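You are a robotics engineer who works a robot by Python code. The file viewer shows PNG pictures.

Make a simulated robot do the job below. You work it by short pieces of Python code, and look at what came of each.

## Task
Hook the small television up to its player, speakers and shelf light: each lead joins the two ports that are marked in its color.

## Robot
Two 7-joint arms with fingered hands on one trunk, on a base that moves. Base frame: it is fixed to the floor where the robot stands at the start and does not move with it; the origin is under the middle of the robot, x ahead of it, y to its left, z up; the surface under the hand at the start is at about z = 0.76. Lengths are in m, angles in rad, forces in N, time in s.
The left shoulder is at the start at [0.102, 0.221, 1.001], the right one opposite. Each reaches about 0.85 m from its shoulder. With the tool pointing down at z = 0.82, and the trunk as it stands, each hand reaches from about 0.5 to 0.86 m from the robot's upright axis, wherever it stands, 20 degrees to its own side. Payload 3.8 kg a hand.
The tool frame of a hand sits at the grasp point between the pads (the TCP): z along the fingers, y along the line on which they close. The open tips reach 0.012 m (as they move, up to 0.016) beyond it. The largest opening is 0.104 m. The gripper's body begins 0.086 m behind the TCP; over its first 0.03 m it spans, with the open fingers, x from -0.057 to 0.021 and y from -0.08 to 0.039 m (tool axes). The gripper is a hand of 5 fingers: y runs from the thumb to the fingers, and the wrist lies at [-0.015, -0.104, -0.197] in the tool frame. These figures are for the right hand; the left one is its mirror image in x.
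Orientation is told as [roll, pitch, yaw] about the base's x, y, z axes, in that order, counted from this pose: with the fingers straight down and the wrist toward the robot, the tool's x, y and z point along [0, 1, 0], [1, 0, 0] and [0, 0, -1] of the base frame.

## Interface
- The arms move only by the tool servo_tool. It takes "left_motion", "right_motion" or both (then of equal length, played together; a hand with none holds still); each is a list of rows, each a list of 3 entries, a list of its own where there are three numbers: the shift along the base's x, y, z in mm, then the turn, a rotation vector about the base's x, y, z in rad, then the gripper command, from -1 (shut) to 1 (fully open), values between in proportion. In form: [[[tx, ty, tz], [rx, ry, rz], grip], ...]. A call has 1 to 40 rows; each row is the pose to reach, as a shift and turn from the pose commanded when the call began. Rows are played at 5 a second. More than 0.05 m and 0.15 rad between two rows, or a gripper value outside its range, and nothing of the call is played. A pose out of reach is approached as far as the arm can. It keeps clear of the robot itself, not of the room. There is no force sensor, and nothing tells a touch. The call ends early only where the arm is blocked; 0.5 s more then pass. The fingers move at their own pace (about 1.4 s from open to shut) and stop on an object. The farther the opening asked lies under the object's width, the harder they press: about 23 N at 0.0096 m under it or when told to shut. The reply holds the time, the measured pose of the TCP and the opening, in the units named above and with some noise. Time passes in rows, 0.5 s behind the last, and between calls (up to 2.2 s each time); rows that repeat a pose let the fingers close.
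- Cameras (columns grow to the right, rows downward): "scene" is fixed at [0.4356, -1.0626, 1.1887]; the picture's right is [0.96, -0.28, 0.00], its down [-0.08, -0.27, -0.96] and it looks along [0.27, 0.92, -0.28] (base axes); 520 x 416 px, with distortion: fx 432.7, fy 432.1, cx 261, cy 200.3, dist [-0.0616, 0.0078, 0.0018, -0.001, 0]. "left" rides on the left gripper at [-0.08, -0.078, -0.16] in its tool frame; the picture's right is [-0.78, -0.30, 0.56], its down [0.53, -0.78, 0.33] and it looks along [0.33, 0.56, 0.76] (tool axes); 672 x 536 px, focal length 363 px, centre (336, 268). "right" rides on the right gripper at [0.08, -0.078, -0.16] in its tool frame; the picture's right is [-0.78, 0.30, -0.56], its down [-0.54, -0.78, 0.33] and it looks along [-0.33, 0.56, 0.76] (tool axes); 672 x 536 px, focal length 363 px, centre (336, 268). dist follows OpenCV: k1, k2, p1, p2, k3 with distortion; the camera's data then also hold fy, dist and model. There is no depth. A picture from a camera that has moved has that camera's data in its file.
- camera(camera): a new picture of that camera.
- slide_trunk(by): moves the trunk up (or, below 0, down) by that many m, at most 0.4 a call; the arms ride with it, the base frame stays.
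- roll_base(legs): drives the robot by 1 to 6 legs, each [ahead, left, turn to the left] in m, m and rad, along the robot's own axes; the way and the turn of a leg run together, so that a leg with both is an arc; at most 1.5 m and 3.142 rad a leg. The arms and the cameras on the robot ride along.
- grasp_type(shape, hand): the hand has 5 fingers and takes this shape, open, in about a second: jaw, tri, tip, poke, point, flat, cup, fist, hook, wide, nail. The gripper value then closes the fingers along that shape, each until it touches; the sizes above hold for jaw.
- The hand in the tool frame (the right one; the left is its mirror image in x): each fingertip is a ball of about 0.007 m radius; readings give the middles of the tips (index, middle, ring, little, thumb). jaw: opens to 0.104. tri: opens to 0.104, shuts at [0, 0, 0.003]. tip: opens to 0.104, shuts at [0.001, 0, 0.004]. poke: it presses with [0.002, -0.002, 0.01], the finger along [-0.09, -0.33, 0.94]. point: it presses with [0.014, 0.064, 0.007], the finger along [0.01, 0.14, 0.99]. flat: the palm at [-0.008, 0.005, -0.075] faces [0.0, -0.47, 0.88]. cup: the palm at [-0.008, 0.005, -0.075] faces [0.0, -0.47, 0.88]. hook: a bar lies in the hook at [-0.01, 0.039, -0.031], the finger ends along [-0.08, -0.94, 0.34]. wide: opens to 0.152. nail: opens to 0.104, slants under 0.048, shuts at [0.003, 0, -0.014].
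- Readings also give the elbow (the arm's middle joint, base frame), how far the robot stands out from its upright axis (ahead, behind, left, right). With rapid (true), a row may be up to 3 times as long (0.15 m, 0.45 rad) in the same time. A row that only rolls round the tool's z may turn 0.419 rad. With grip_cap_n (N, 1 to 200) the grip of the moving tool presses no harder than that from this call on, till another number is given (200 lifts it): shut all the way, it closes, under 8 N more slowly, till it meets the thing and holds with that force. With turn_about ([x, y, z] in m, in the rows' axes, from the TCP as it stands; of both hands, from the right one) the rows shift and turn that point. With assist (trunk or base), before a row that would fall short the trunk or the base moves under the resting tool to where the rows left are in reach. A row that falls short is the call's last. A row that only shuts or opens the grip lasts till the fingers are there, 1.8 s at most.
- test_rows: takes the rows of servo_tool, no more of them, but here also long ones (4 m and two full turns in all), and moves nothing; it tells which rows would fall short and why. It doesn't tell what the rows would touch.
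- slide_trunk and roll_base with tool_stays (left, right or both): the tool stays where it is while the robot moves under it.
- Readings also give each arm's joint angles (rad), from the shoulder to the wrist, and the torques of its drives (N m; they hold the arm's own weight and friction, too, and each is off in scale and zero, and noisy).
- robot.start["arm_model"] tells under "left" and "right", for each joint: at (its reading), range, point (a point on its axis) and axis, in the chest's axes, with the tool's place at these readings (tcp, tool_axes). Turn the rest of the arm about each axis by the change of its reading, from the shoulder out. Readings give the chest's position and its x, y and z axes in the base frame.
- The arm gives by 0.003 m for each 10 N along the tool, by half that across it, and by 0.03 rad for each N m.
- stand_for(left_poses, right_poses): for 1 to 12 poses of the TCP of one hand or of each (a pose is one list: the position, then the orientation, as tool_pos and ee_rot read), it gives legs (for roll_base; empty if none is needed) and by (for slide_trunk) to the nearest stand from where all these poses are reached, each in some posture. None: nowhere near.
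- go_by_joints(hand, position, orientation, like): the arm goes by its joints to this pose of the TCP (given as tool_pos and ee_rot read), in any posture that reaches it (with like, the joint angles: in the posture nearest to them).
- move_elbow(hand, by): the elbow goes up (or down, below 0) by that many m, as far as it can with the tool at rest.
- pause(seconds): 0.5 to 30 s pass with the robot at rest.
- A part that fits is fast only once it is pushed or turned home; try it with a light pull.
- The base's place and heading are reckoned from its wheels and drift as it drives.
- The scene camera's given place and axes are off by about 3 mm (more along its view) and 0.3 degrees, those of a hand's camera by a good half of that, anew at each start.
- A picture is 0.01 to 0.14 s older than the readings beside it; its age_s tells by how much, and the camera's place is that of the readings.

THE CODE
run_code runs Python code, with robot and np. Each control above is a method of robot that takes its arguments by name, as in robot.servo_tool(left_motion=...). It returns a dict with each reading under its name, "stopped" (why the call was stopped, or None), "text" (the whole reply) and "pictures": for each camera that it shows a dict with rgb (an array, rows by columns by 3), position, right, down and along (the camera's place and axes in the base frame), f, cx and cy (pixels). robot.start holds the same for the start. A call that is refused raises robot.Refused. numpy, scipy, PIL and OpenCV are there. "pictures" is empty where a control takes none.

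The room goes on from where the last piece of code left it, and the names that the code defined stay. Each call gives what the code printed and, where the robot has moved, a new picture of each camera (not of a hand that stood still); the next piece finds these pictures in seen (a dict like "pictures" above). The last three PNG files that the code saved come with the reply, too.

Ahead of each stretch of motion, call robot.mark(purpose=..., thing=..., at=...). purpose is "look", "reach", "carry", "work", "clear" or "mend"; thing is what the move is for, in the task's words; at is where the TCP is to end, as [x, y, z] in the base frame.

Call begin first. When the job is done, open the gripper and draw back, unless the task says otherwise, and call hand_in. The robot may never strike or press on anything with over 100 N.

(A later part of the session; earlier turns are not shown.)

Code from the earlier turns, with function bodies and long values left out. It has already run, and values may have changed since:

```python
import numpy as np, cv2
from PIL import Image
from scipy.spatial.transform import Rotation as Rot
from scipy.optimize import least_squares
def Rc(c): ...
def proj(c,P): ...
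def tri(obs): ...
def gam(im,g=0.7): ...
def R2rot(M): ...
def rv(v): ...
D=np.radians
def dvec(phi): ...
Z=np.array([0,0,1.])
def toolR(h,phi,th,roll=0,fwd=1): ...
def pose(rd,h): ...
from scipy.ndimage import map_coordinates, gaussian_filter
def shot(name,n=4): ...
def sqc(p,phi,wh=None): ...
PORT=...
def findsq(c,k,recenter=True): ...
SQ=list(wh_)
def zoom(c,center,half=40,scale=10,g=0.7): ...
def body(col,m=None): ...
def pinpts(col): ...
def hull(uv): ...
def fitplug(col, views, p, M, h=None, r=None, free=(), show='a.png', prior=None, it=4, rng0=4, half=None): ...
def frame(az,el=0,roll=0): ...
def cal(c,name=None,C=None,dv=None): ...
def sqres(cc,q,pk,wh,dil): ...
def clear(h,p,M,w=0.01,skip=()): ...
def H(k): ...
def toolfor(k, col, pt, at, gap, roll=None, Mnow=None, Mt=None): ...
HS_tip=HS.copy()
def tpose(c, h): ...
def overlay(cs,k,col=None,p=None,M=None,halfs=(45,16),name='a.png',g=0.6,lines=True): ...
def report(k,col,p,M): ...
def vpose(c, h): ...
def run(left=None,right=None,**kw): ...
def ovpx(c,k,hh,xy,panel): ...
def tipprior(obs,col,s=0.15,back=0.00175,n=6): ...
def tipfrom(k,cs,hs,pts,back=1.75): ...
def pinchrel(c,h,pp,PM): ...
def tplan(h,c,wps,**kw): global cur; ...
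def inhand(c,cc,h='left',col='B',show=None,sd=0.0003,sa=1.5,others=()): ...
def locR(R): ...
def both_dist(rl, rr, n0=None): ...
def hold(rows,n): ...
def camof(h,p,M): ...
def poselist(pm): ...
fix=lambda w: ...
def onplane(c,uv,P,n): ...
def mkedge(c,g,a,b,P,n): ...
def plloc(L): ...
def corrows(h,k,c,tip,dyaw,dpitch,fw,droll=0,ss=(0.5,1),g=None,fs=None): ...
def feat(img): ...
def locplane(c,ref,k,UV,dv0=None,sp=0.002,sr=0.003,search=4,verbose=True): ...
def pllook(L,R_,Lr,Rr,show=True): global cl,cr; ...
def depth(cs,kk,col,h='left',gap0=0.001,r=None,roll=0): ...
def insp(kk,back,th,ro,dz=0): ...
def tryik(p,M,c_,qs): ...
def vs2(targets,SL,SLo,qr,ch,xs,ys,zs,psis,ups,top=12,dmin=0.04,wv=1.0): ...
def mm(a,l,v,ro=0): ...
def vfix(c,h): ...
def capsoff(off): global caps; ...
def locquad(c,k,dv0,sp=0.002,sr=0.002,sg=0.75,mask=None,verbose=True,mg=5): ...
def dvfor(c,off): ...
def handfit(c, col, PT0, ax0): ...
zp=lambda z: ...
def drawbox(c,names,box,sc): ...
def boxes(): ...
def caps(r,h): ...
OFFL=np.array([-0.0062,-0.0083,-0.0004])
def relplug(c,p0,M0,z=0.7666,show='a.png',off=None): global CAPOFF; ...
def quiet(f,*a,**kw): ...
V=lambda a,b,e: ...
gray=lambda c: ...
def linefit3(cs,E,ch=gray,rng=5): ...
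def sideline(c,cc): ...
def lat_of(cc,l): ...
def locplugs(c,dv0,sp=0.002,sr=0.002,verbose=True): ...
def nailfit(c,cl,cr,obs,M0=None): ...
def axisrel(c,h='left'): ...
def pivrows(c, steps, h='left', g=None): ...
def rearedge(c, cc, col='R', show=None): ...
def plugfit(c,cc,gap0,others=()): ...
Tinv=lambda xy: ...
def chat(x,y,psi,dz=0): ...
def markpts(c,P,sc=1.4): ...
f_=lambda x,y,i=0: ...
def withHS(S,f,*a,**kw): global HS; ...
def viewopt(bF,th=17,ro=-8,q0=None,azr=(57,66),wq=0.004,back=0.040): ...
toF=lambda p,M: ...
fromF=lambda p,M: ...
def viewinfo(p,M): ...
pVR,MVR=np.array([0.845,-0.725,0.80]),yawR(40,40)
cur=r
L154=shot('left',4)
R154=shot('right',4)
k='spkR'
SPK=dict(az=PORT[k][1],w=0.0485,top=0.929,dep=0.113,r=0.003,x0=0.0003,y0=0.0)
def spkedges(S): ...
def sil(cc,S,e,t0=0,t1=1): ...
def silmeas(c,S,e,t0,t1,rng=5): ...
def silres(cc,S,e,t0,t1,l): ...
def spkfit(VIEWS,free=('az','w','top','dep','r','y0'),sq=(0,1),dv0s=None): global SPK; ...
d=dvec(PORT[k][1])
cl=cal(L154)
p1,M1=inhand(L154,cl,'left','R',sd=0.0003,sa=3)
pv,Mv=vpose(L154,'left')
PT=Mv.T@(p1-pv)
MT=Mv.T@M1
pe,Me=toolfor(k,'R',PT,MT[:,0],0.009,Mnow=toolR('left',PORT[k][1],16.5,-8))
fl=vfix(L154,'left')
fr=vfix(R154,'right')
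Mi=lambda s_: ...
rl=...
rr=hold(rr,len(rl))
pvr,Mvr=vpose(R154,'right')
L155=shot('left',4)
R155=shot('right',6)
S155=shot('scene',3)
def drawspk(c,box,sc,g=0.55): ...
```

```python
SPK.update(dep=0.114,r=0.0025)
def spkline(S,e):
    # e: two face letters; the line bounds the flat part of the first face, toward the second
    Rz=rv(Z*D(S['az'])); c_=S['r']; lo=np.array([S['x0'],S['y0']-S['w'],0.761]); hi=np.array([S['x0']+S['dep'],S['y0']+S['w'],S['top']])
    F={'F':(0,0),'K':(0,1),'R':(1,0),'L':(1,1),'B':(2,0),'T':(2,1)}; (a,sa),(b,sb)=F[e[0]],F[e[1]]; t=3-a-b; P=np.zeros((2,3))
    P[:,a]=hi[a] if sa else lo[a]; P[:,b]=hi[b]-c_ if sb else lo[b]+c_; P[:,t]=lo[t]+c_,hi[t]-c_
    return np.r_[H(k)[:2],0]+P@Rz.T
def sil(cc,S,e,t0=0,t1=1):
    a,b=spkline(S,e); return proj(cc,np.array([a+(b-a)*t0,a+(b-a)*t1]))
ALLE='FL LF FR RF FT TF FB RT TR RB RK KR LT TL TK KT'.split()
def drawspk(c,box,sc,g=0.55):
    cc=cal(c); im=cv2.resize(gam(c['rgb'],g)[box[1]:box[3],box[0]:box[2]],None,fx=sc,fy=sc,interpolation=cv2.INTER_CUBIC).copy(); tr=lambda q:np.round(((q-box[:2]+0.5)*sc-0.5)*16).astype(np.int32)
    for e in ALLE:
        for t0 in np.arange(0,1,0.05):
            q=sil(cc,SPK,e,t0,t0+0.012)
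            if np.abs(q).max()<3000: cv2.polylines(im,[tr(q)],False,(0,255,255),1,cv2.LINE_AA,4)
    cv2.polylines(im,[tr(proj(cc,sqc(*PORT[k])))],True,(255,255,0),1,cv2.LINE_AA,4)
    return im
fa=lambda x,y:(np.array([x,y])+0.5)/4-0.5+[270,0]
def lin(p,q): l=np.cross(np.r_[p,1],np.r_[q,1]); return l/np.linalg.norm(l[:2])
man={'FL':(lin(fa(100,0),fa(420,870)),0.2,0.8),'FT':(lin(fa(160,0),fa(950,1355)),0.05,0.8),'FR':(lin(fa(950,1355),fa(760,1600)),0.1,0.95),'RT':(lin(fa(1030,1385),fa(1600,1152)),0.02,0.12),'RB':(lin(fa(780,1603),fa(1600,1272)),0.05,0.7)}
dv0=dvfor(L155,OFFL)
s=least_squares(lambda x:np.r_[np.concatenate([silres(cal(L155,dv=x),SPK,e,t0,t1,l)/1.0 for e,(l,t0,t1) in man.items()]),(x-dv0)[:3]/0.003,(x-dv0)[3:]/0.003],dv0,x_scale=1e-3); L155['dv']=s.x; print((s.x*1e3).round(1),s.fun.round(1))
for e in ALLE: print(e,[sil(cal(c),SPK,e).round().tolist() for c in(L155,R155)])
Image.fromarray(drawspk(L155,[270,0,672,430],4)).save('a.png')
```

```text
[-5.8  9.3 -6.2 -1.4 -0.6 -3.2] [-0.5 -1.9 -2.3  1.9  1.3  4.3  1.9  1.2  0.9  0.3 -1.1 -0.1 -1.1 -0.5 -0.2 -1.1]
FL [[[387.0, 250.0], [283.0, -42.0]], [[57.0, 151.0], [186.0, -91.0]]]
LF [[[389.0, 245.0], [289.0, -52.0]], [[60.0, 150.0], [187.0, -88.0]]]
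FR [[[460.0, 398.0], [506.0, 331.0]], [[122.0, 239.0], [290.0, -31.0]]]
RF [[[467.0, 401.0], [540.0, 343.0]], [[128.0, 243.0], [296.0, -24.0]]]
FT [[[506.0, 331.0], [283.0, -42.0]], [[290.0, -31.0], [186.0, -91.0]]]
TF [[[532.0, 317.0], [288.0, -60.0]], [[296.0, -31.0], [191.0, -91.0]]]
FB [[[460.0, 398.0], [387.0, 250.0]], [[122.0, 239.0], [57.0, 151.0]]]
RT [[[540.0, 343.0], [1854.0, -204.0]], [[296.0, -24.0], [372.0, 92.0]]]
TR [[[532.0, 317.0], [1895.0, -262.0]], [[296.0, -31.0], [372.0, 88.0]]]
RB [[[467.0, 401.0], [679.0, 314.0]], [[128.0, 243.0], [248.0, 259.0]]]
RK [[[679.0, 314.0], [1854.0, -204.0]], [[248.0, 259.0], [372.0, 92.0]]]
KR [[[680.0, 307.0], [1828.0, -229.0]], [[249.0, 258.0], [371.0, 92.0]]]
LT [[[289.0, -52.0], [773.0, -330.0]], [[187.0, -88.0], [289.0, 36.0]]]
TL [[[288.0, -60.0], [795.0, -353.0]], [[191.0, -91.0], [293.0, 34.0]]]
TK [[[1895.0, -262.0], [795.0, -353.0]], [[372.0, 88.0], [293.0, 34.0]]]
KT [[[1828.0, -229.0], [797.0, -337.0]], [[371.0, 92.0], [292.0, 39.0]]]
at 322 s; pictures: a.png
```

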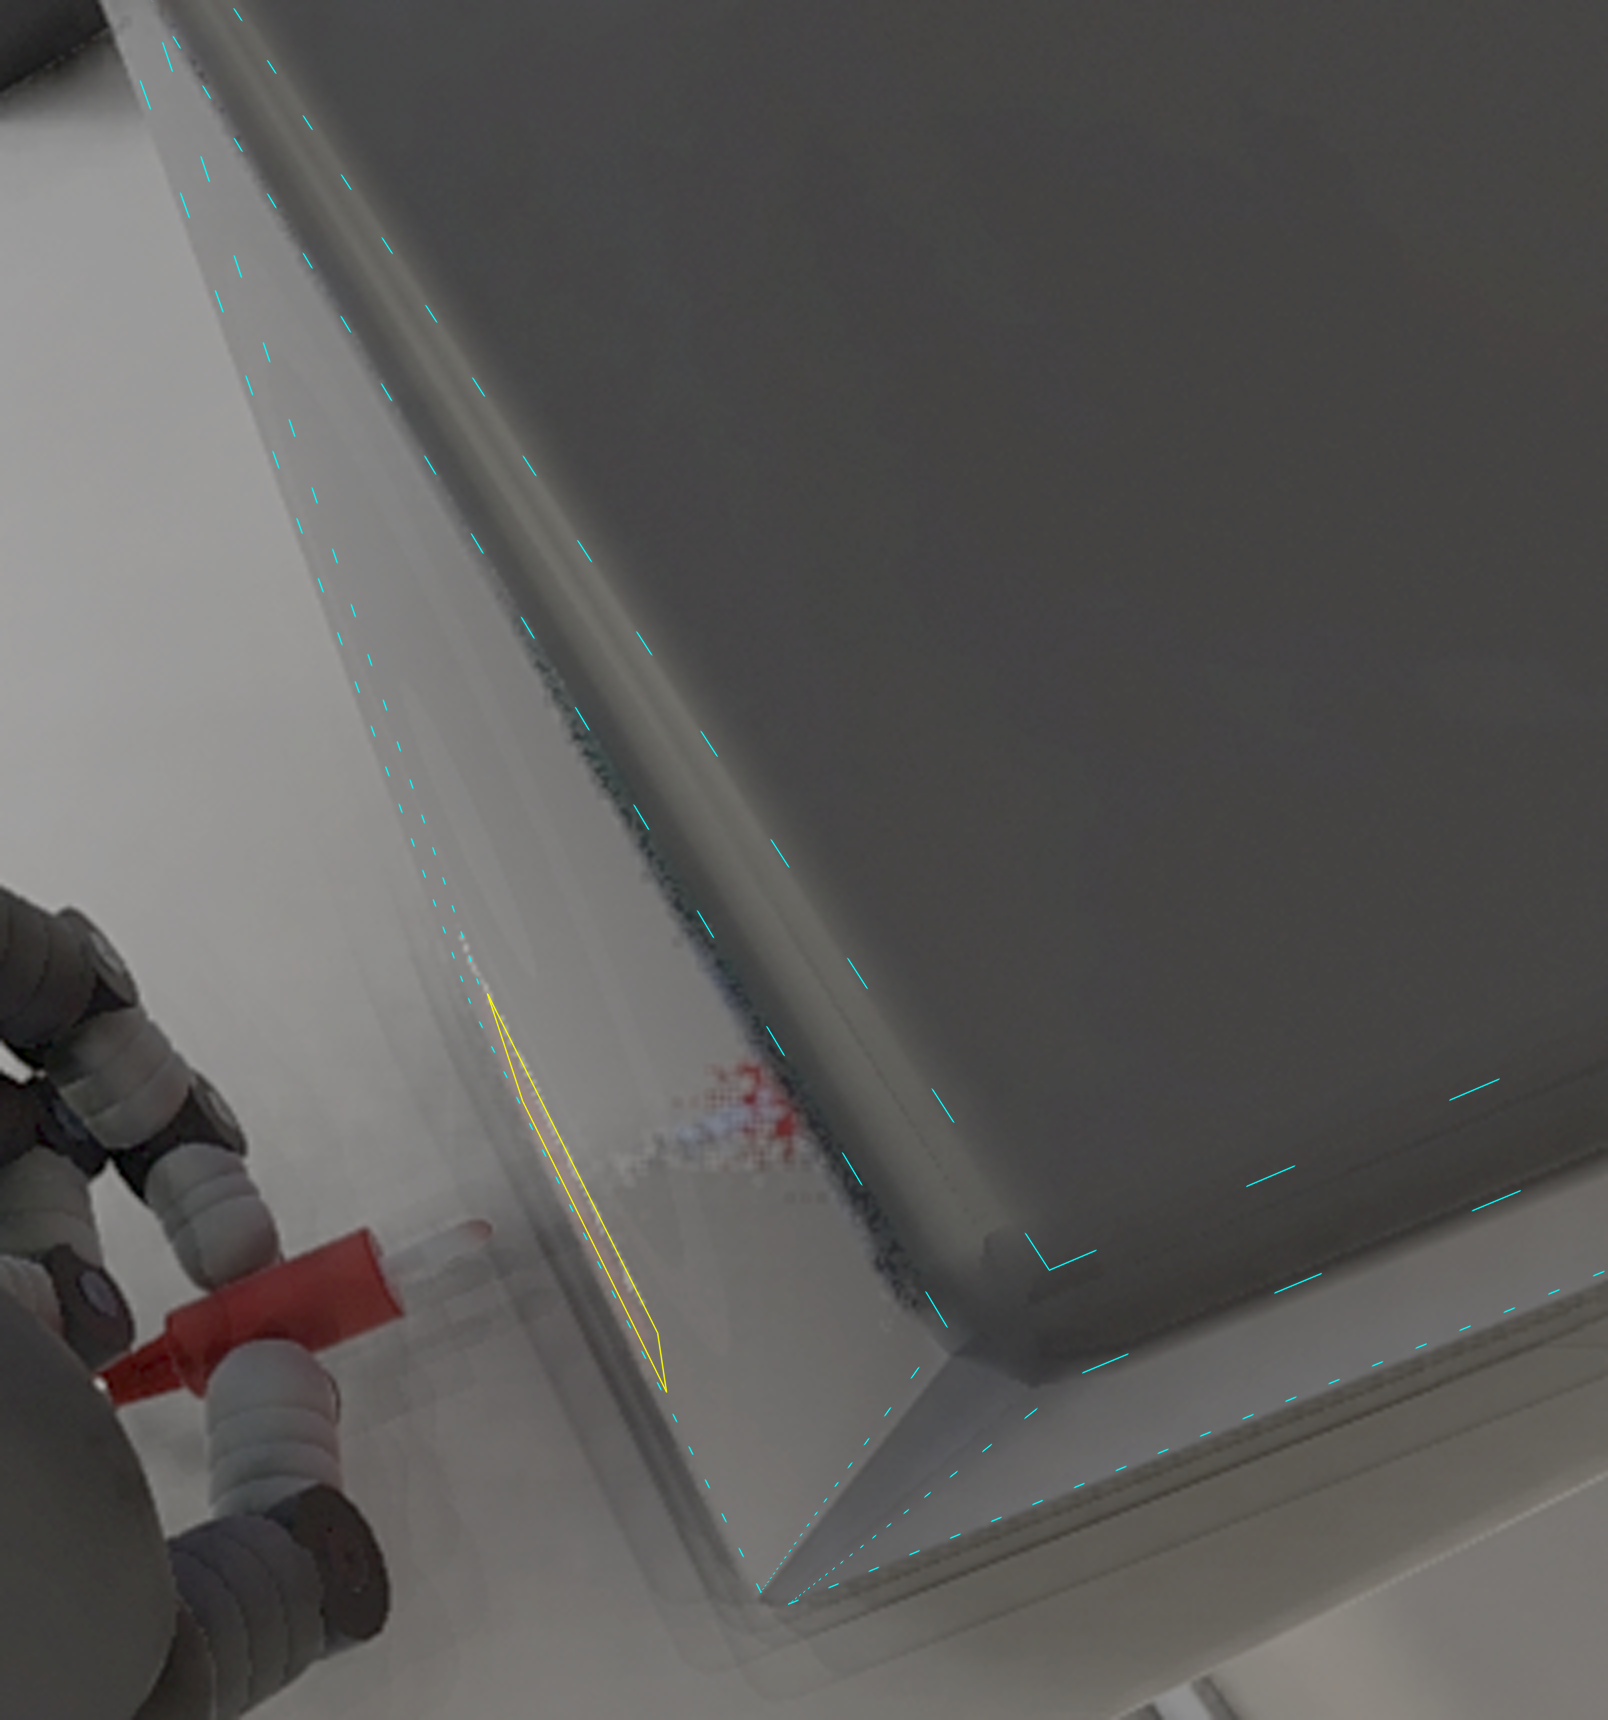

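```python
SPK.update(r=0.0018)
s=least_squares(lambda x:np.r_[np.concatenate([silres(cal(L155,dv=x),SPK,e,t0,t1,l)/1.0 for e,(l,t0,t1) in man.items()]),(x-dv0)[:3]/0.003,(x-dv0)[3:]/0.003],dv0,x_scale=1e-3); L155['dv']=s.x; print((s.x*1e3).round(1),s.fun.round(1))
def spkfit(VIEWS,free=('az','w','top','dep','r','y0','x0'),sq=(0,1),sp=0.003,sr=0.003,rngs=(5,3.5)):
    global SPK
    qs={i:findsq(VIEWS[i][0],k,False)[0] for i in sq}; sc={'az':3,'w':0.003,'top':0.003,'dep':0.005,'r':0.001,'y0':0.0003,'x0':0.0003}
    for rng in rngs:
        ls=[[silmeas(c,SPK,*e[:3],rng=rng)[0] for e in es] for c,es in VIEWS]; S0=dict(SPK)
        def f(x):
            S=dict(S0); S.update({n_:S0[n_]+x[i]*sc[n_] for i,n_ in enumerate(free)}); res=[x[:len(free)]]
            for i,(c,es) in enumerate(VIEWS):
                dv=x[len(free)+6*i:][:6]*1e-3; cc=cal(c,dv=dv); e0=dv-dvfor(c,OFFL); res+=[e0[:3]/sp,e0[3:]/sr]
                if i in qs: res.append(sqres(cc,qs[i],(PORT[k][0],S['az']),SQ,0.12)/0.2)
                for e,l in zip(es,ls[i]): res.append(silres(cc,S,*e[:3],l)/e[3])
            return np.concatenate(res)
        s=least_squares(f,np.r_[np.zeros(len(free)),np.concatenate([c['dv']*1e3 for c,es in VIEWS])],loss='soft_l1',f_scale=2)
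        SPK=dict(S0); SPK.update({n_:S0[n_]+s.x[i]*sc[n_] for i,n_ in enumerate(free)}); PORT[k][1]=SPK['az']
        for i,(c,es) in enumerate(VIEWS): c['dv']=s.x[len(free)+6*i:][:6]*1e-3
    sd=np.sqrt(np.diag(np.linalg.inv(s.jac.T@s.jac)))
    if free: print({a:round(float(b),4) for a,b in SPK.items()},'sd',[round(float(sd[i]*sc[n_]),4) for i,n_ in enumerate(free)],'rms %.2f'%np.std(s.fun))
    for (c,es),l_ in zip(VIEWS,ls): print(c['name'],(c['dv']*1e3).round(1),'vis-odo',((vpose(c,c['name'])[0]-tpose(c,c['name'])[0])*1000).round(1),[(e[0],silres(cal(c),SPK,*e[:3],l).round(1).tolist()) for e,l in zip(es,l_)])
ER=[('FL',0.42,0.65,0.25),('RT',0.3,0.95,0.25),('KR',0.35,0.95,0.25),('RB',0.1,0.9,0.6),('FB',0.1,0.9,0.6)]
EL=[('FL',0.25,0.85,0.4),('FT',0.45,0.8,0.8),('FR',0.3,0.93,0.5),('RT',0.02,0.12,1.0),('RB',0.08,0.7,0.8)]
VIEWS=[(L154,[('FL',0.12,0.5,0.25),('FR',0.08,0.35,0.25)]),(R154,[('FL',0.1,0.9,0.25),('TK',0.2,0.8,0.3),('FB',0.1,0.9,0.6),('RB',0.1,0.6,0.6)]),(R155,ER),(L155,EL)]
spkfit(VIEWS,sq=(0,1,2)); d=dvec(PORT[k][1]); u=dvec(PORT[k][1]+90)
cl=cal(L155); cr=cal(R155); CAPOFF=vpose(L155,'left')[0]-pose(cur,'left')[0]
p1,M1=inhand(L155,cl,'left','R',sd=0.0003,sa=3); report(k,'R',p1,M1)
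overlay([cl,cr],k,halfs=(40,25),name='b.png'); overlay([cl,cr],k,'R',p1,M1,halfs=(80,80),name='a.png')
```

```text
[-4.7  9.6 -4.6  1.2  0.9 -0.3] [ 0.1 -0.7 -1.2  1.2  0.8  1.6  0.7  0.4  0.4  0.5 -0.8 -0.  -0.6  0.4  0.3 -0.1]
{'az': -1.8844, 'w': 0.0504, 'top': 0.9302, 'dep': 0.1175, 'r': 0.0015, 'x0': 0.001, 'y0': -0.0} sd [0.1544, 0.0002, 0.0004, 0.0007, 0.0002, 0.0001, 0.0002] rms 0.76
left [10.1 -1.5 -3.6  1.5 -0.7 -1. ] vis-odo [ -4.6 -10.    0.4] [('FL', [-0.1, -0.2]), ('FR', [-0.0, 0.1])]
right [  0.5   5.3 -12.5  -1.8  -3.4   0.8] vis-odo [-10.7  -8.1  -0.2] [('FL', [-0.1, -0.1]), ('TK', [0.2, -0.8]), ('FB', [-1.1, -0.8]), ('RB', [0.6, 0.0])]
right [ 1.6  3.9 -9.9  0.9 -0.6  1.5] vis-odo [-8.2 -7.1  0.3] [('FL', [-0.0, -0.1]), ('RT', [0.1, -0.0]), ('KR', [0.1, -0.1]), ('RB', [0.2, -0.1]), ('FB', [-0.0, -0.5])]
left [-3.6  9.7 -5.4  1.2  0.   3.8] vis-odo [-7.  -9.3  2.2] [('FL', [-0.0, 0.2]), ('FT', [0.4, -0.4]), ('FR', [0.2, 0.2]), ('RT', [-0.4, -0.2]), ('RB', [-0.3, -0.1])]
plug [ 0.7869 -0.5613  0.8009] az -1.9 el -0.7 roll -7.8 n [133] med res 0.05 px sd mm [0.09 0.05 0.1 ] deg [0.7 0.9 0.5] {}
in hand shift [ 0.95 -0.36 -0.29] [ 0.   0.5 -0.1]
tip: gap 9.13 left -0.67 up 0.88 mm; yaw 0.0 pitch -0.7 roll -7.8
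at 322 s; pictures: b.png, a.png
```

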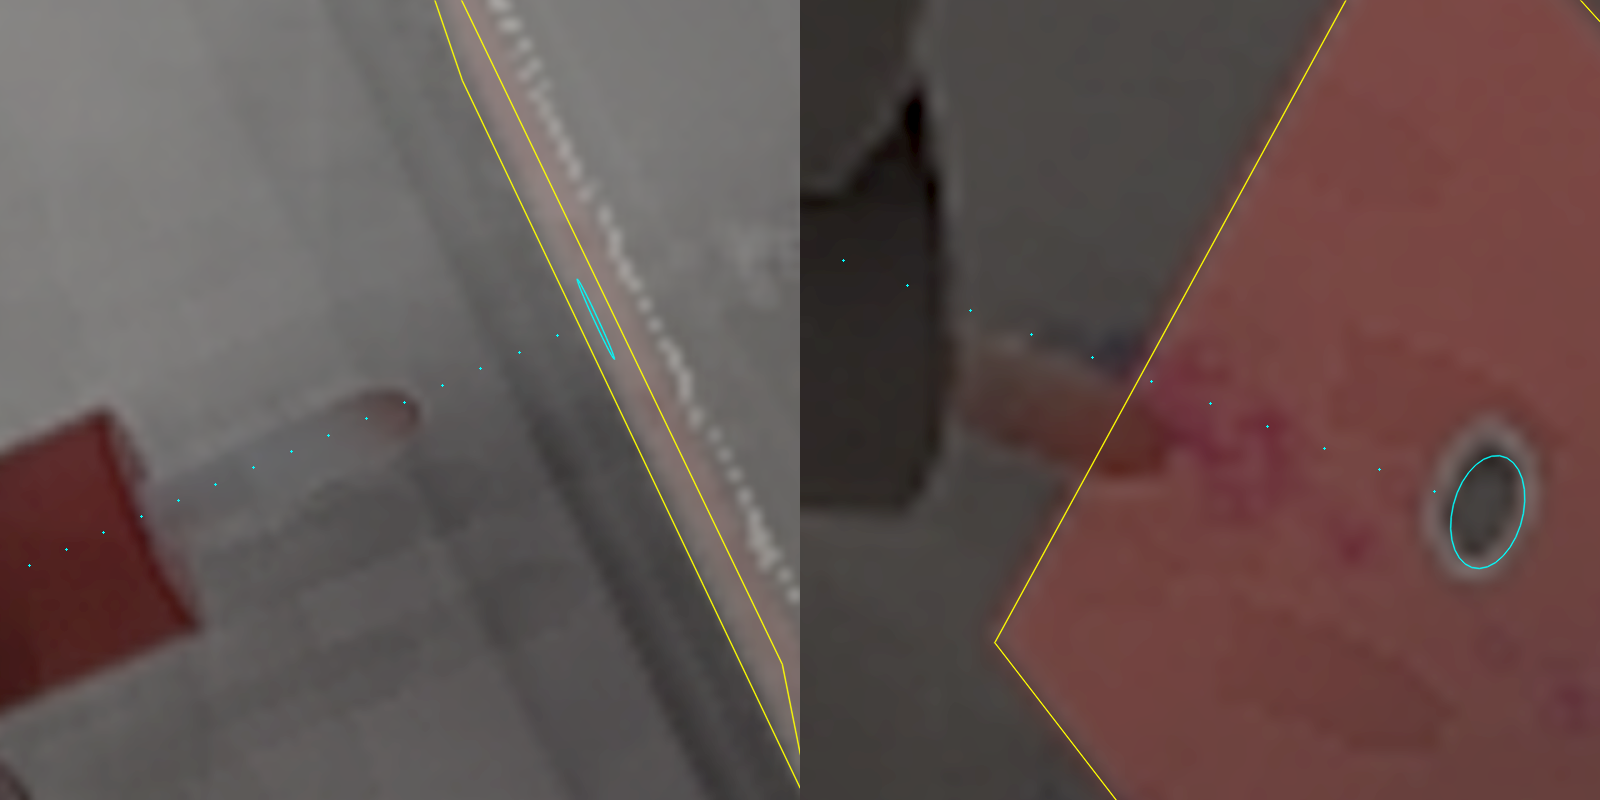

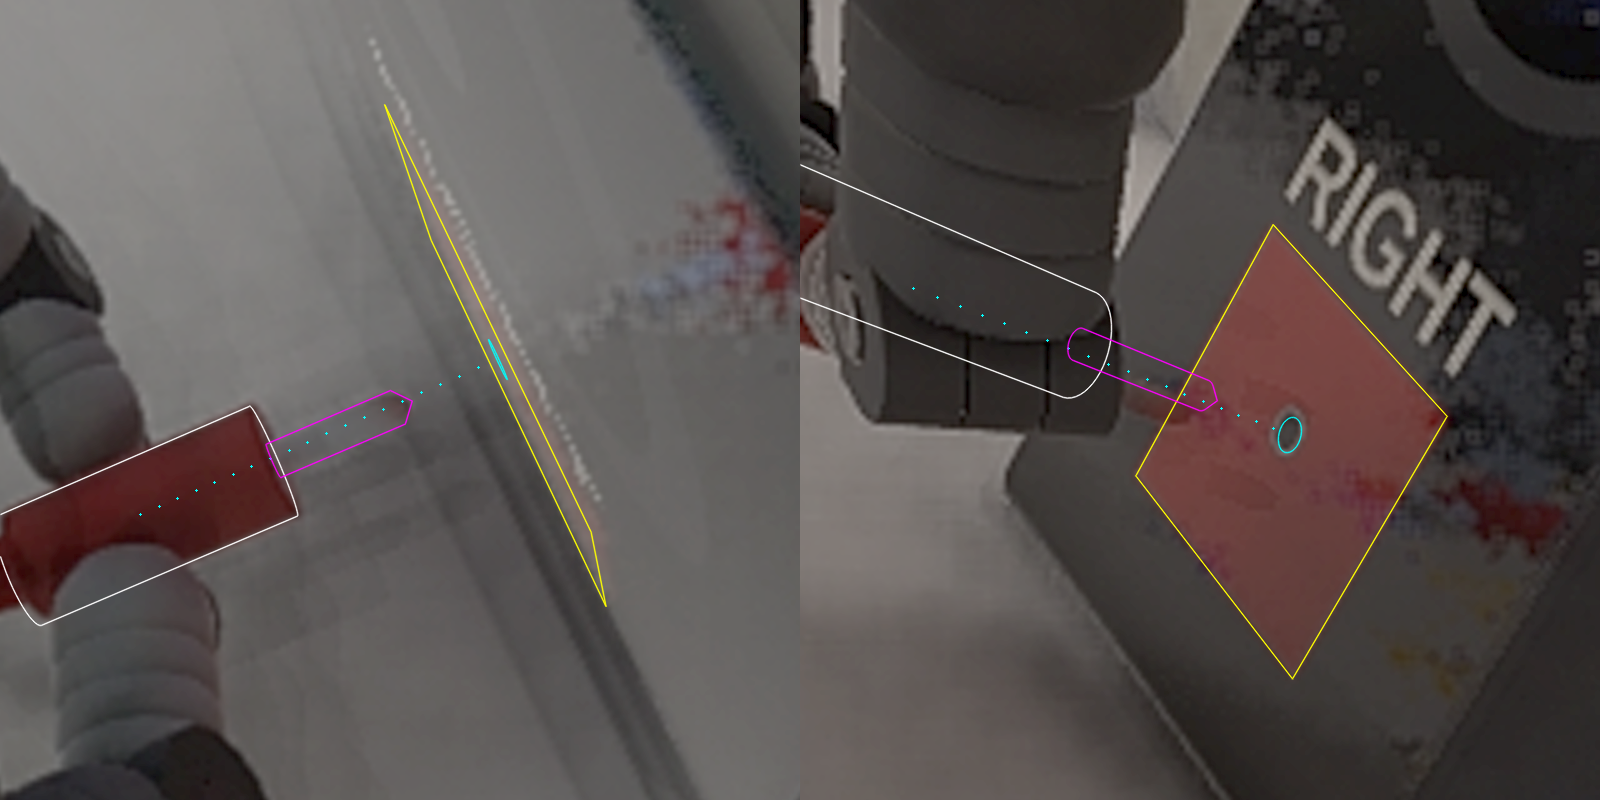

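```python
tp=tipfrom(k,[cl,cr],(40,25),[(388,421),(1124,430)])
obs=[(cl,ovpx(cl,k,40,(388,421),0)),(cr,ovpx(cr,k,25,(1124,430),1))]
X,_=tri(obs); p0=X-(0.0146-0.00175)*M1[:,0]
pp,PM=fitplug('R',[cl],p0,M1,'left',cur,show=None,prior=tipprior(obs,'R',n=12),rng0=3); report(k,'R',pp,PM); pinchrel(L155,'left',pp,PM)
im,T=zoom(R155,(50,120),55,14,0.55)
for pts,cc in((body('R'),(255,255,255)),(pinpts('R'),(255,0,255))):
    P,_,_=hull(proj(cr,pp+pts@PM.T)); cv2.polylines(im,[np.round(T(P)*16).astype(np.int32)],True,cc,1,cv2.LINE_AA,4)
Image.fromarray(im).save('a.png')
cs=cal(S155); im,T=zoom(S155,proj(cs,H(k)-0.04*d),45,14,0.55)
for pts,cc in((body('R'),(255,255,255)),(pinpts('R'),(255,0,255))):
    P,_,_=hull(proj(cs,pp+pts@PM.T)); cv2.polylines(im,[np.round(T(P)*16).astype(np.int32)],True,cc,1,cv2.LINE_AA,4)
cv2.polylines(im,[np.round(T(proj(cs,sqc(*PORT[k])))*16).astype(np.int32)],True,(255,255,0),1,cv2.LINE_AA,4)
Image.fromarray(im).save('b.png')
```

```text
res [array([-0.7, -0.1]), array([0.6, 0.5])] gap 9.67 left 0.35 up -2.31
plug [ 0.7861 -0.5599  0.7965] az -3.5 el 4.8 roll -7.8 n [104] med res 0.11 px sd mm [0.03 0.05 0.12] deg [0.9 0.5 0.3] {}
tip: gap 10.02 left 0.34 up -2.06 mm; yaw -1.6 pitch 4.8 roll -7.8
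pinch in the plug frame [-18.3  -1.2   5.4] tips [[-17.1, 10.7, 4.8], [-16.0, -12.8, 6.4]]
at 322 s; pictures: a.png, b.png
```

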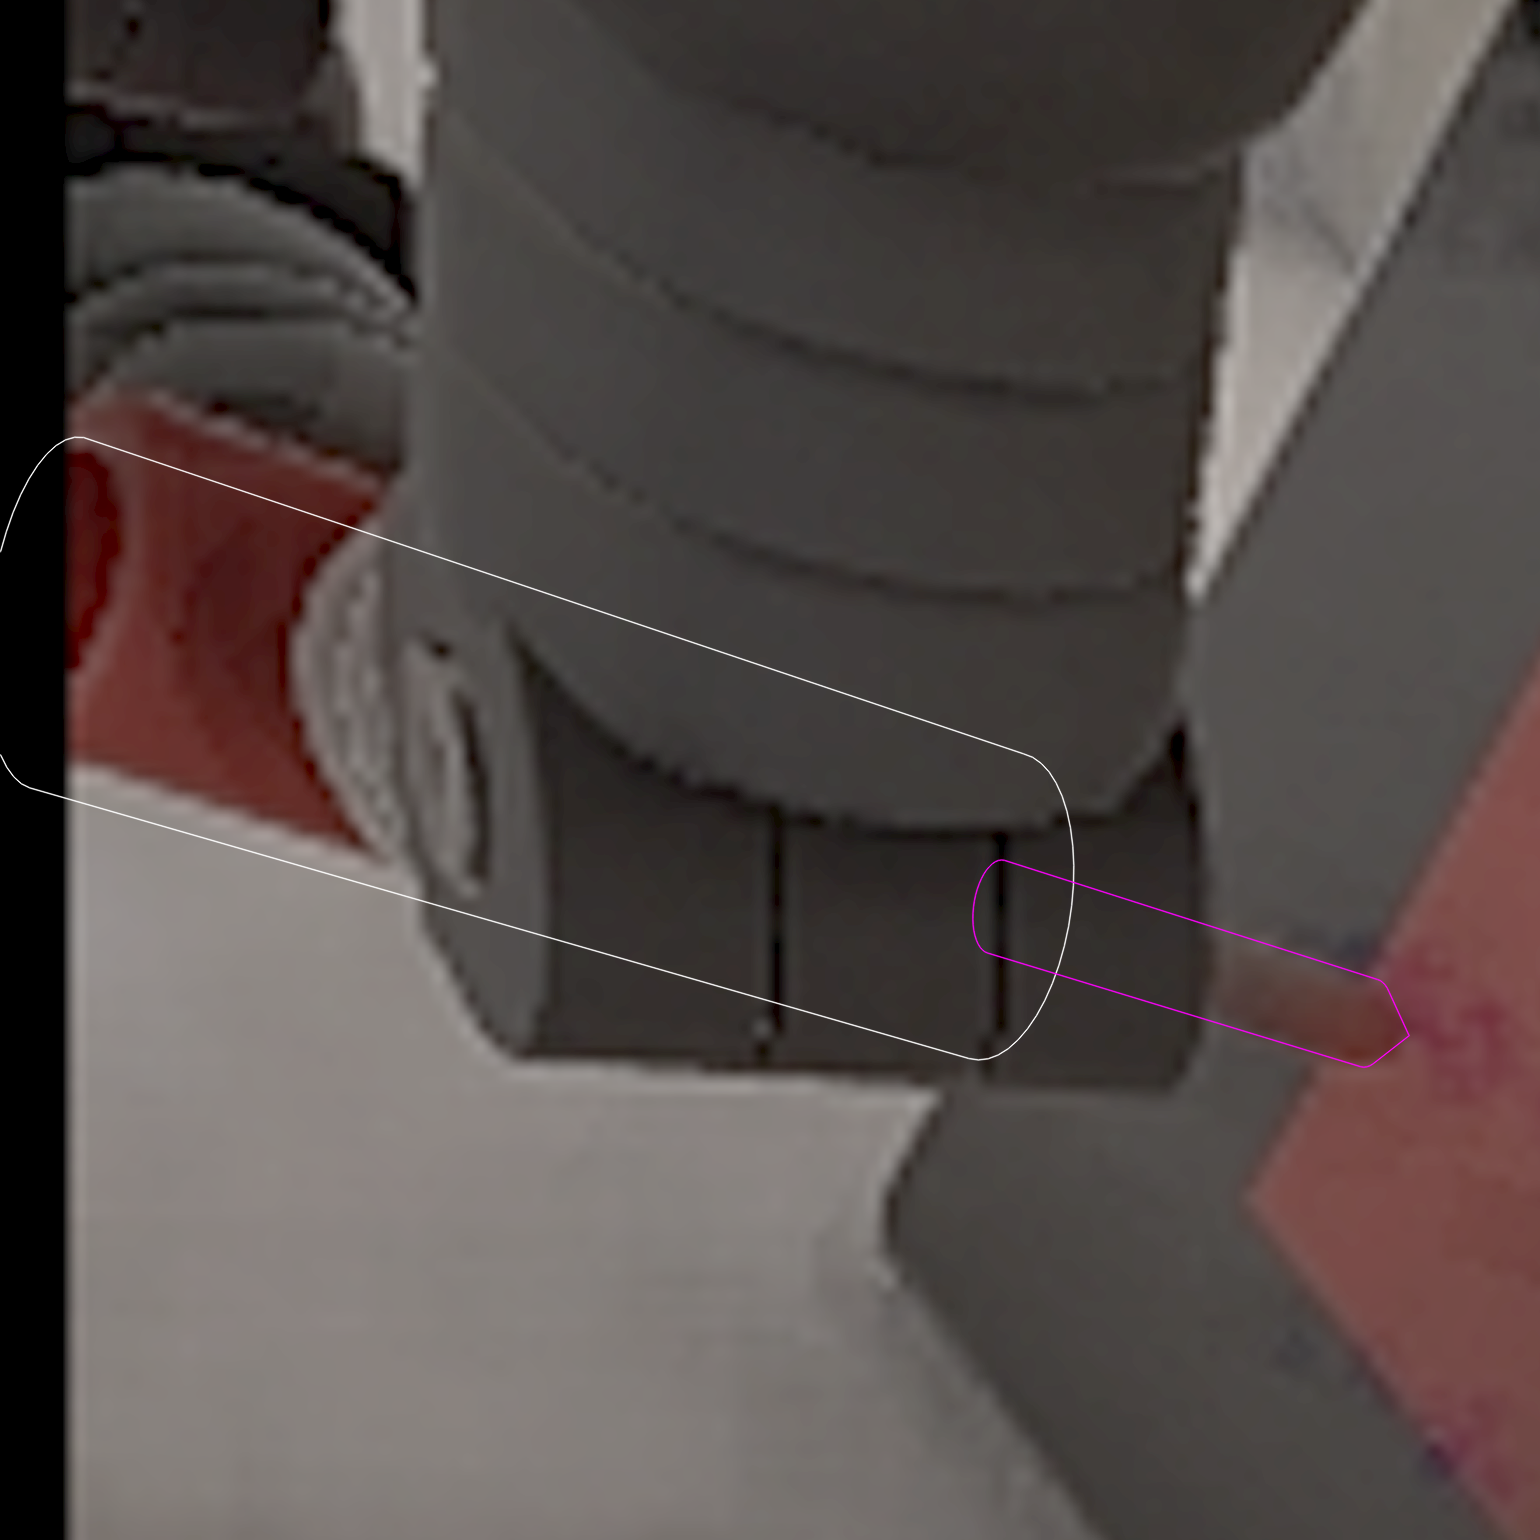

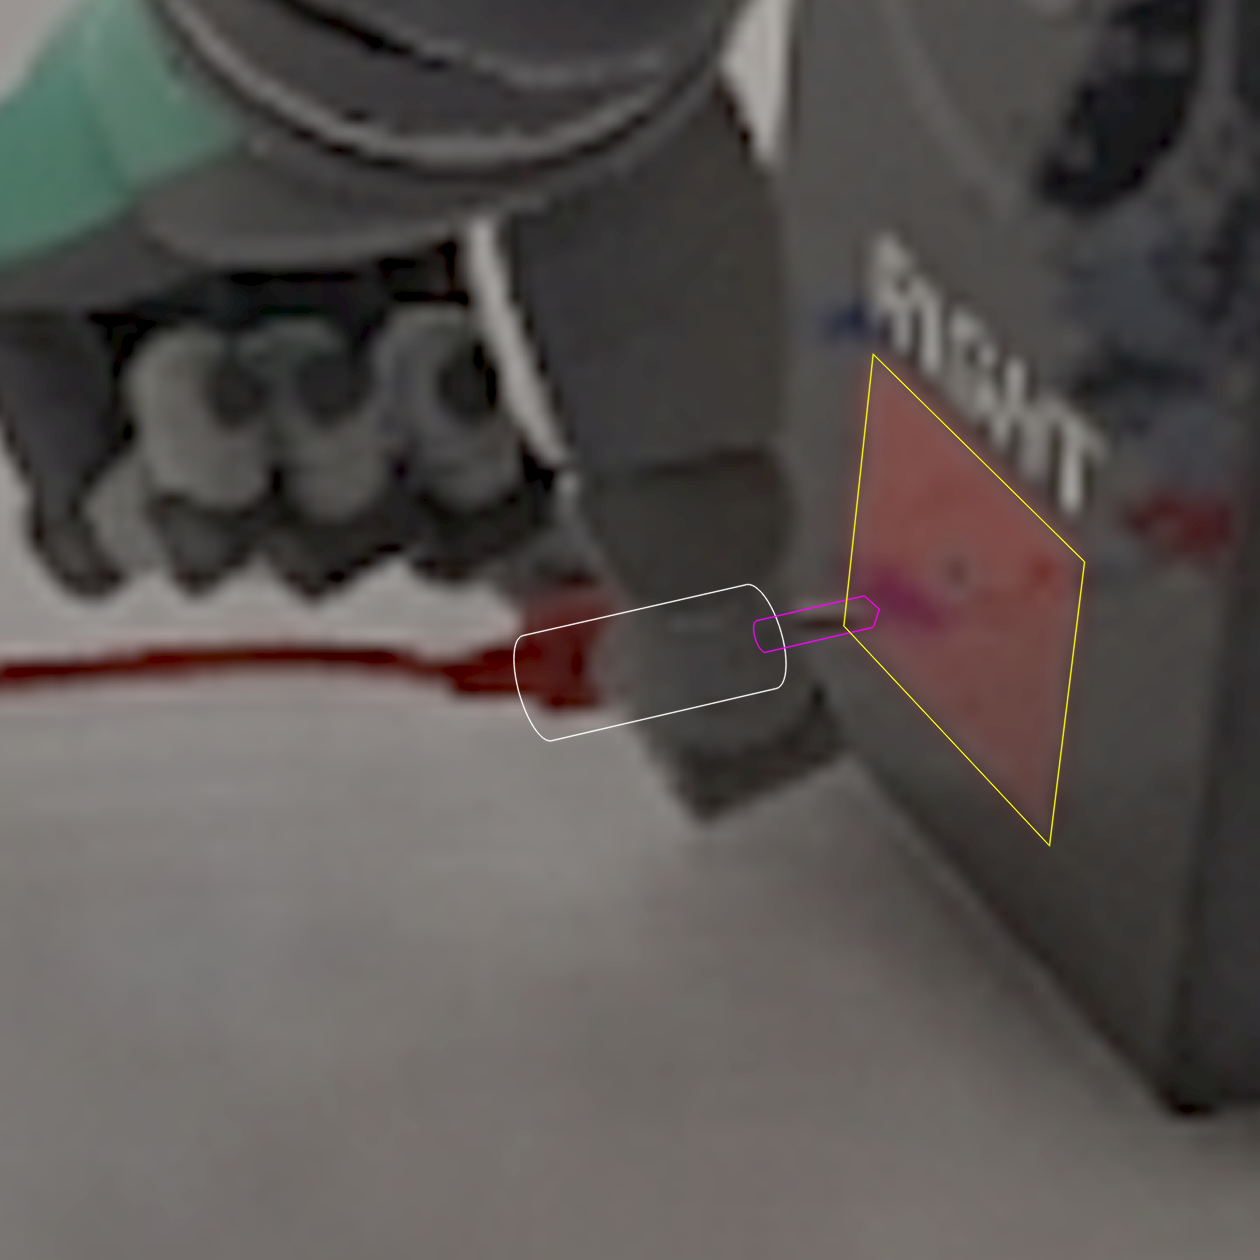

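```python
pre=cur
robot.mark(purpose='work',thing="red lead's plug into the right speaker",at=[0.797,-0.56,0.787])
rl=corrows('left',k,L155,tp,-0.7,2.0,tp[0]-2.3,ss=(0.7,1),fs=(0.55,1))
r=run(left=rl); print(cur['left_width'],cur['left_fingertips'])
L156=shot('left',4); R156=shot('right',6)
def locL(c,dv0):
    c['dv']=np.array(dv0); out=[]
    # coarse search on the camera's place, by the top edges' contrast
    g=gray(c); best=None
    for dx in np.arange(-0.003,0.0031,0.0004):
        for dy in np.arange(-0.003,0.0031,0.0004):
            cc=cal(c,dv=dv0+dvfor(c,dx*d+dy*u)); sc=0
            for e,t0,t1,w_ in EL[:3]:
                q=sil(cc,SPK,e,t0,t1); P=np.linspace(q[0],q[1],40); t=(q[1]-q[0])/np.linalg.norm(q[1]-q[0]); n=np.array([-t[1],t[0]])*2
                sc+=abs(np.mean(map_coordinates(g,(P+n).T[::-1],order=1,mode='nearest')-map_coordinates(g,(P-n).T[::-1],order=1,mode='nearest')))
            if best is None or sc>best[0]: best=(sc,dx,dy)
    c['dv']=dv0+dvfor(c,best[1]*d+best[2]*u); print(np.round(best,4))
    spkfit([(c,EL)],free=(),sq=(),sp=0.002,sr=0.002); return cal(c)
cl=locL(L156,dvfor(L156,[-0.0065,-0.009,0.001])); R156['dv']=R155['dv']+dvfor(R156,np.array(R155['position'])-R156['position'])
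def samecam(c,ref):
    for kk in('position','right','down','along','dv'): c[kk]=ref[kk]
    return cal(c)
cr=samecam(R156,R155)
overlay([cl,cr],k,halfs=(30,20),name='b.png'); Image.fromarray(drawspk(L156,[240,0,672,430],3)).save('a.png')
```

```text
t 322.5 stopped None
left [ 0.7827 -0.5533  0.7876] [-0.257  0.14   1.56 ] w 0.007 q [ 1.96  0.13 -1.74  0.91 -1.88  1.81 -0.47] tau [17.93 -0.49  5.22 -1.17 -0.69  0.39  0.04]
["left joints allow a turn about the tool's z of: [2.443, -0.524]"]
 meas-cmd [ 0.9 -1.6  0.5 -2.4  0.3 -1.6]
0.007 [[-0.0036, 0.0098, -0.0135], [0.0077, -0.0032, -0.054], [0.0248, -0.0055, -0.0607], [0.0369, -0.0067, -0.0675], [-0.004, -0.0137, -0.0151]]
[84.4248 -0.0002 -0.001 ]
left [-2.5 12.5  0.8 -0.  -4.   1.8] vis-odo [-7.1 -9.4 -4.5] [('FL', [-2.1, 1.7]), ('FT', [-1.3, -0.3]), ('FR', [-0.2, 0.3]), ('RT', [-0.3, -0.4]), ('RB', [0.2, 0.2])]
at 323 s; pictures: scene, left, b.png, a.png
```

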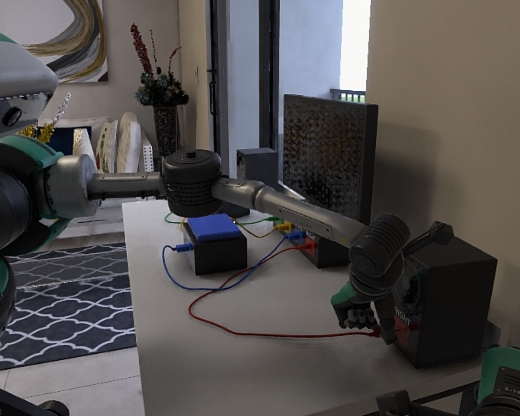

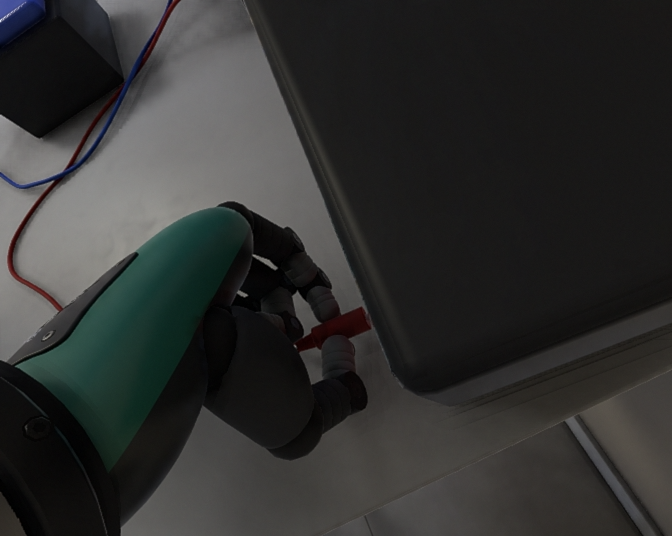

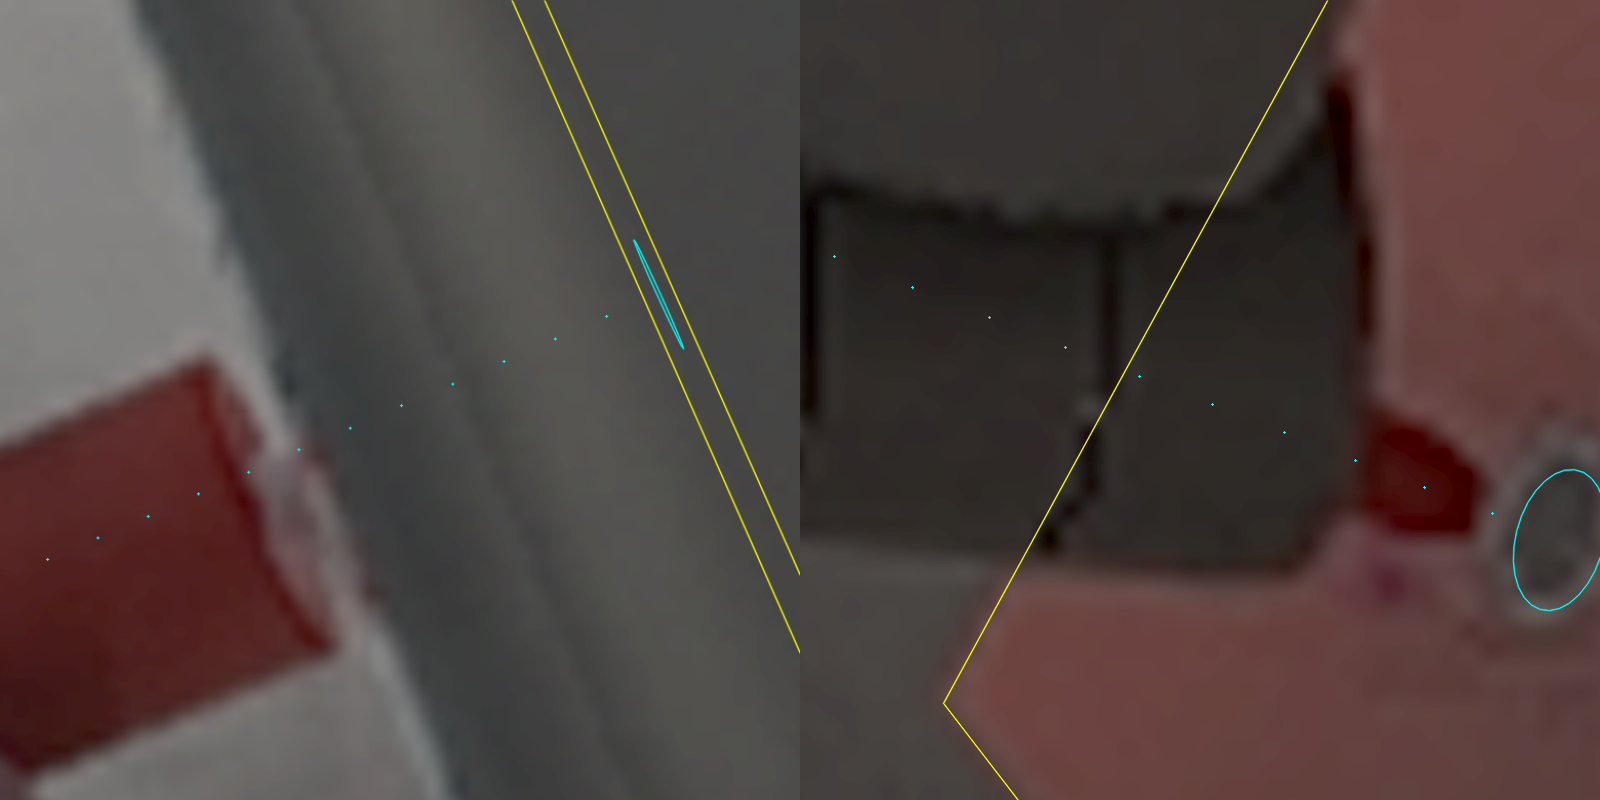

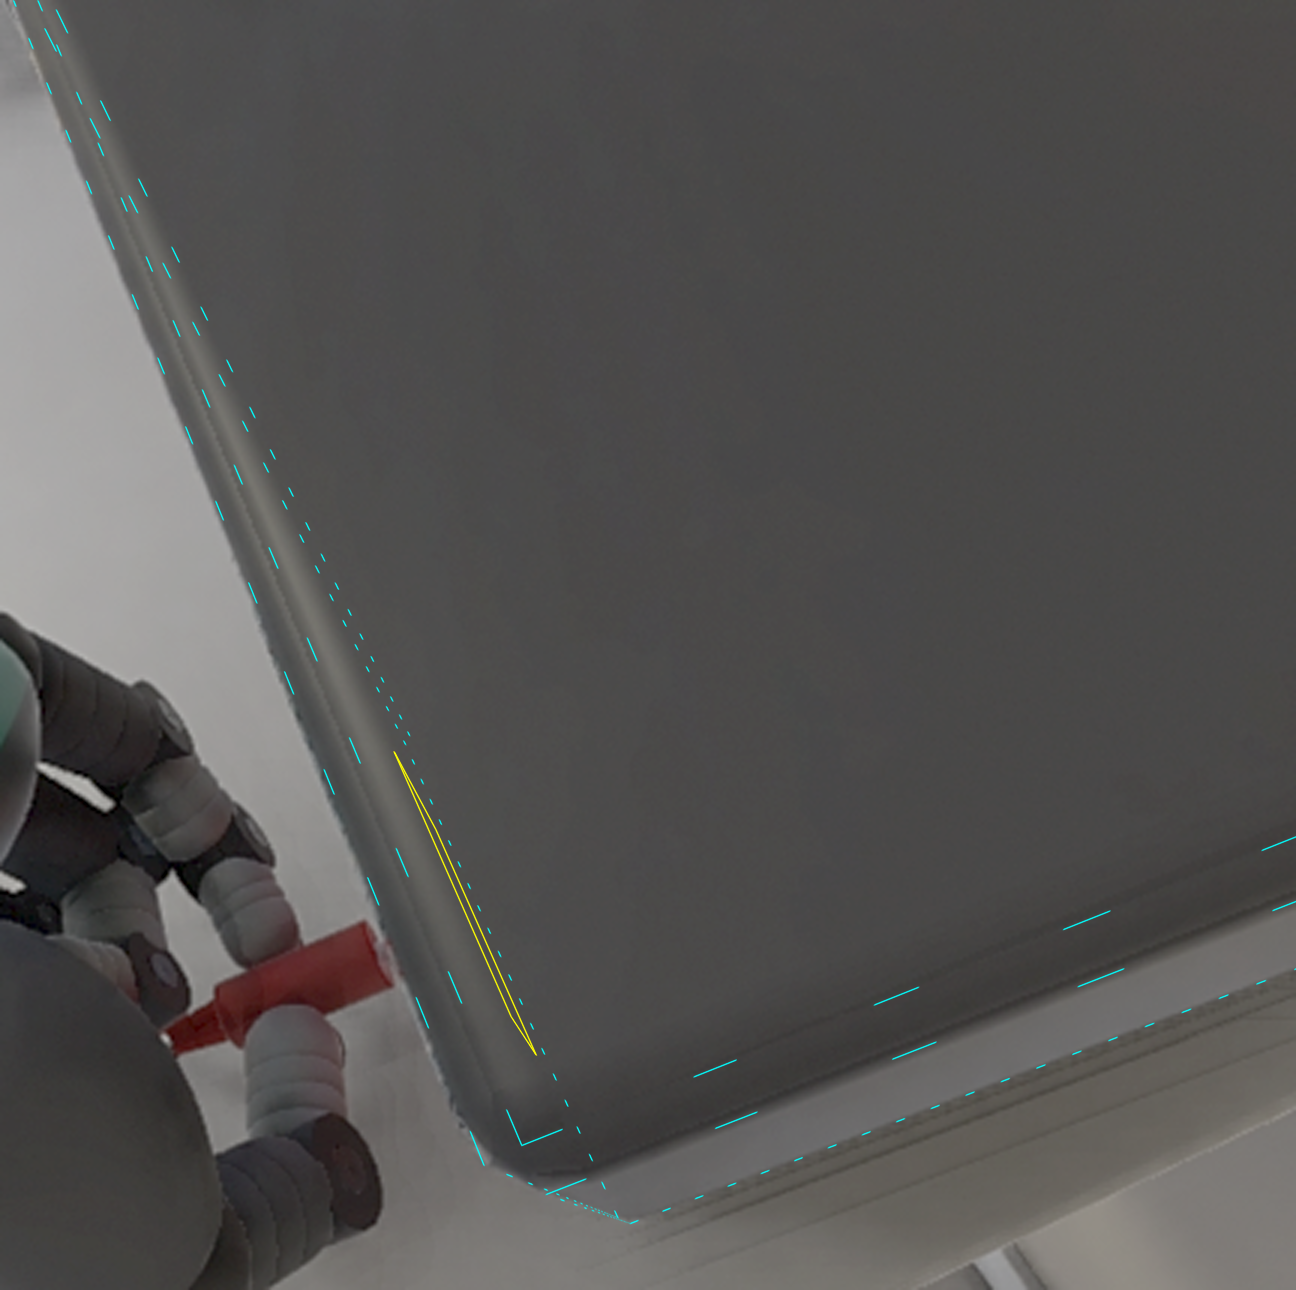

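```python
EL2=[('FT',0.1,0.9,1.0),('RT',0.02,0.15,1.0),('RB',0.15,0.8,0.6)]
def locL2(c,off,EE=EL2):
    c['dv']=dvfor(c,off); dv0=c['dv'].copy(); g=gray(c); best=None
    for dx in np.arange(-0.003,0.0031,0.0003):
        for dy in np.arange(-0.003,0.0031,0.0003):
            cc=cal(c,dv=dv0+dvfor(c,dx*d+dy*u)); sc=0
            for e,t0,t1,w_ in EE[:2]:
                q=sil(cc,SPK,e,t0,t1); P=np.linspace(q[0],q[1],40); t=(q[1]-q[0])/np.linalg.norm(q[1]-q[0]); n=np.array([-t[1],t[0]])*2
                sc+=abs(np.mean(map_coordinates(g,(P+n).T[::-1],order=1,mode='nearest')-map_coordinates(g,(P-n).T[::-1],order=1,mode='nearest')))
            if best is None or sc>best[0]: best=(sc,dx,dy)
    dv=dv0+dvfor(c,best[1]*d+best[2]*u)
    for rng in(5,3.5):
        c['dv']=dv; ls=[silmeas(c,SPK,*e[:3],rng=rng)[0] for e in EE]
        s=least_squares(lambda x:np.r_[np.concatenate([silres(cal(c,dv=x),SPK,*e[:3],l)/e[3] for e,l in zip(EE,ls)]),(Rc(c).T@(x-dv0)[:3])/[0.002,0.002,0.0008],(x-dv0)[3:]/0.002],dv,x_scale=1e-3); dv=s.x
    c['dv']=dv; print((dv*1e3).round(1),'vis-odo',((vpose(c,'left')[0]-tpose(c,'left')[0])*1000).round(1),s.fun.round(1)); return cal(c)
for c in(L155,L156):
    keep=c['dv'].copy(); cl=locL2(c,[-0.0065,-0.009,0.0005]); CAPOFF=vpose(c,'left')[0]-pose(c['cur'],'left')[0]; crr=cal(R155)
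    tipR=ovpx(crr,k,25,(1124,430),1) if c is L155 else ovpx(crr,k,20,(1424,480),1)
    M_=frame(PORT[k][1],0); g_=0.0243 if c is L155 else 0.017
    pr=lambda p,M:np.r_[tipprior([(crr,tipR)],'R',n=12)(p,M),[(M[2,0]-(0.035 if c is L155 else 0))/0.01]*20]
    pp,PM=fitplug('R',[cl],H(k)-g_*M_[:,0]-0.001*u,M_,'left',c['cur'],show='a.png',prior=pr,rng0=3); report(k,'R',pp,PM); pinchrel(c,'left',pp,PM)
    if c is L155: c['dv']=keep
print(tpose(L156,'left')[0]-tpose(L155,'left')[0], np.array(rl[-1][0]))
```

```text
[-2.8 10.  -3.8  1.2  0.5  1.9] vis-odo [-6.7 -9.   0.5] [-0.8  1.5 -0.   0.   0.   0.1 -0.   0.1  0.   0.6  0.3  1. ]
plug [ 0.7858 -0.5605  0.7973] az -3.0 el 2.0 roll 0.0 n [91] med res 0.04 px sd mm [0.07 0.06 0.07] deg [0.9 0.2 0.2] {}
tip: gap 10.32 left -0.16 up -1.96 mm; yaw -1.1 pitch 2.0 roll 0.0
pinch in the plug frame [-18.    0.6   2.2] tips [[-16.6, 12.2, 0.0], [-15.9, -10.8, 4.8]]
[-3.  10.6 -3.7  0.8 -0.2  0.2] vis-odo [-6.9 -9.5  0.5] [-0.2  0.4 -0.  -0.1  0.2  0.2 -0.2 -0.2  0.1  0.4 -0.1  0.1]
plug [ 0.7937 -0.5609  0.8   ] az -1.5 el 0.0 roll 0.0 n [81] med res 0.03 px sd mm [0.07 0.05 0.07] deg [0.9 0.2 0.2] {}
tip: gap 2.30 left 0.06 up 0.17 mm; yaw 0.3 pitch 0.0 roll 0.0
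pinch in the plug frame [-18.8   0.6   2.6] tips [[-17.2, 12.2, 0.4], [-16.8, -10.8, 5.3]]
[ 0.007  -0.0004  0.0036] [ 6.9556 -0.9626  3.4152]
at 323 s; pictures: a.png
```

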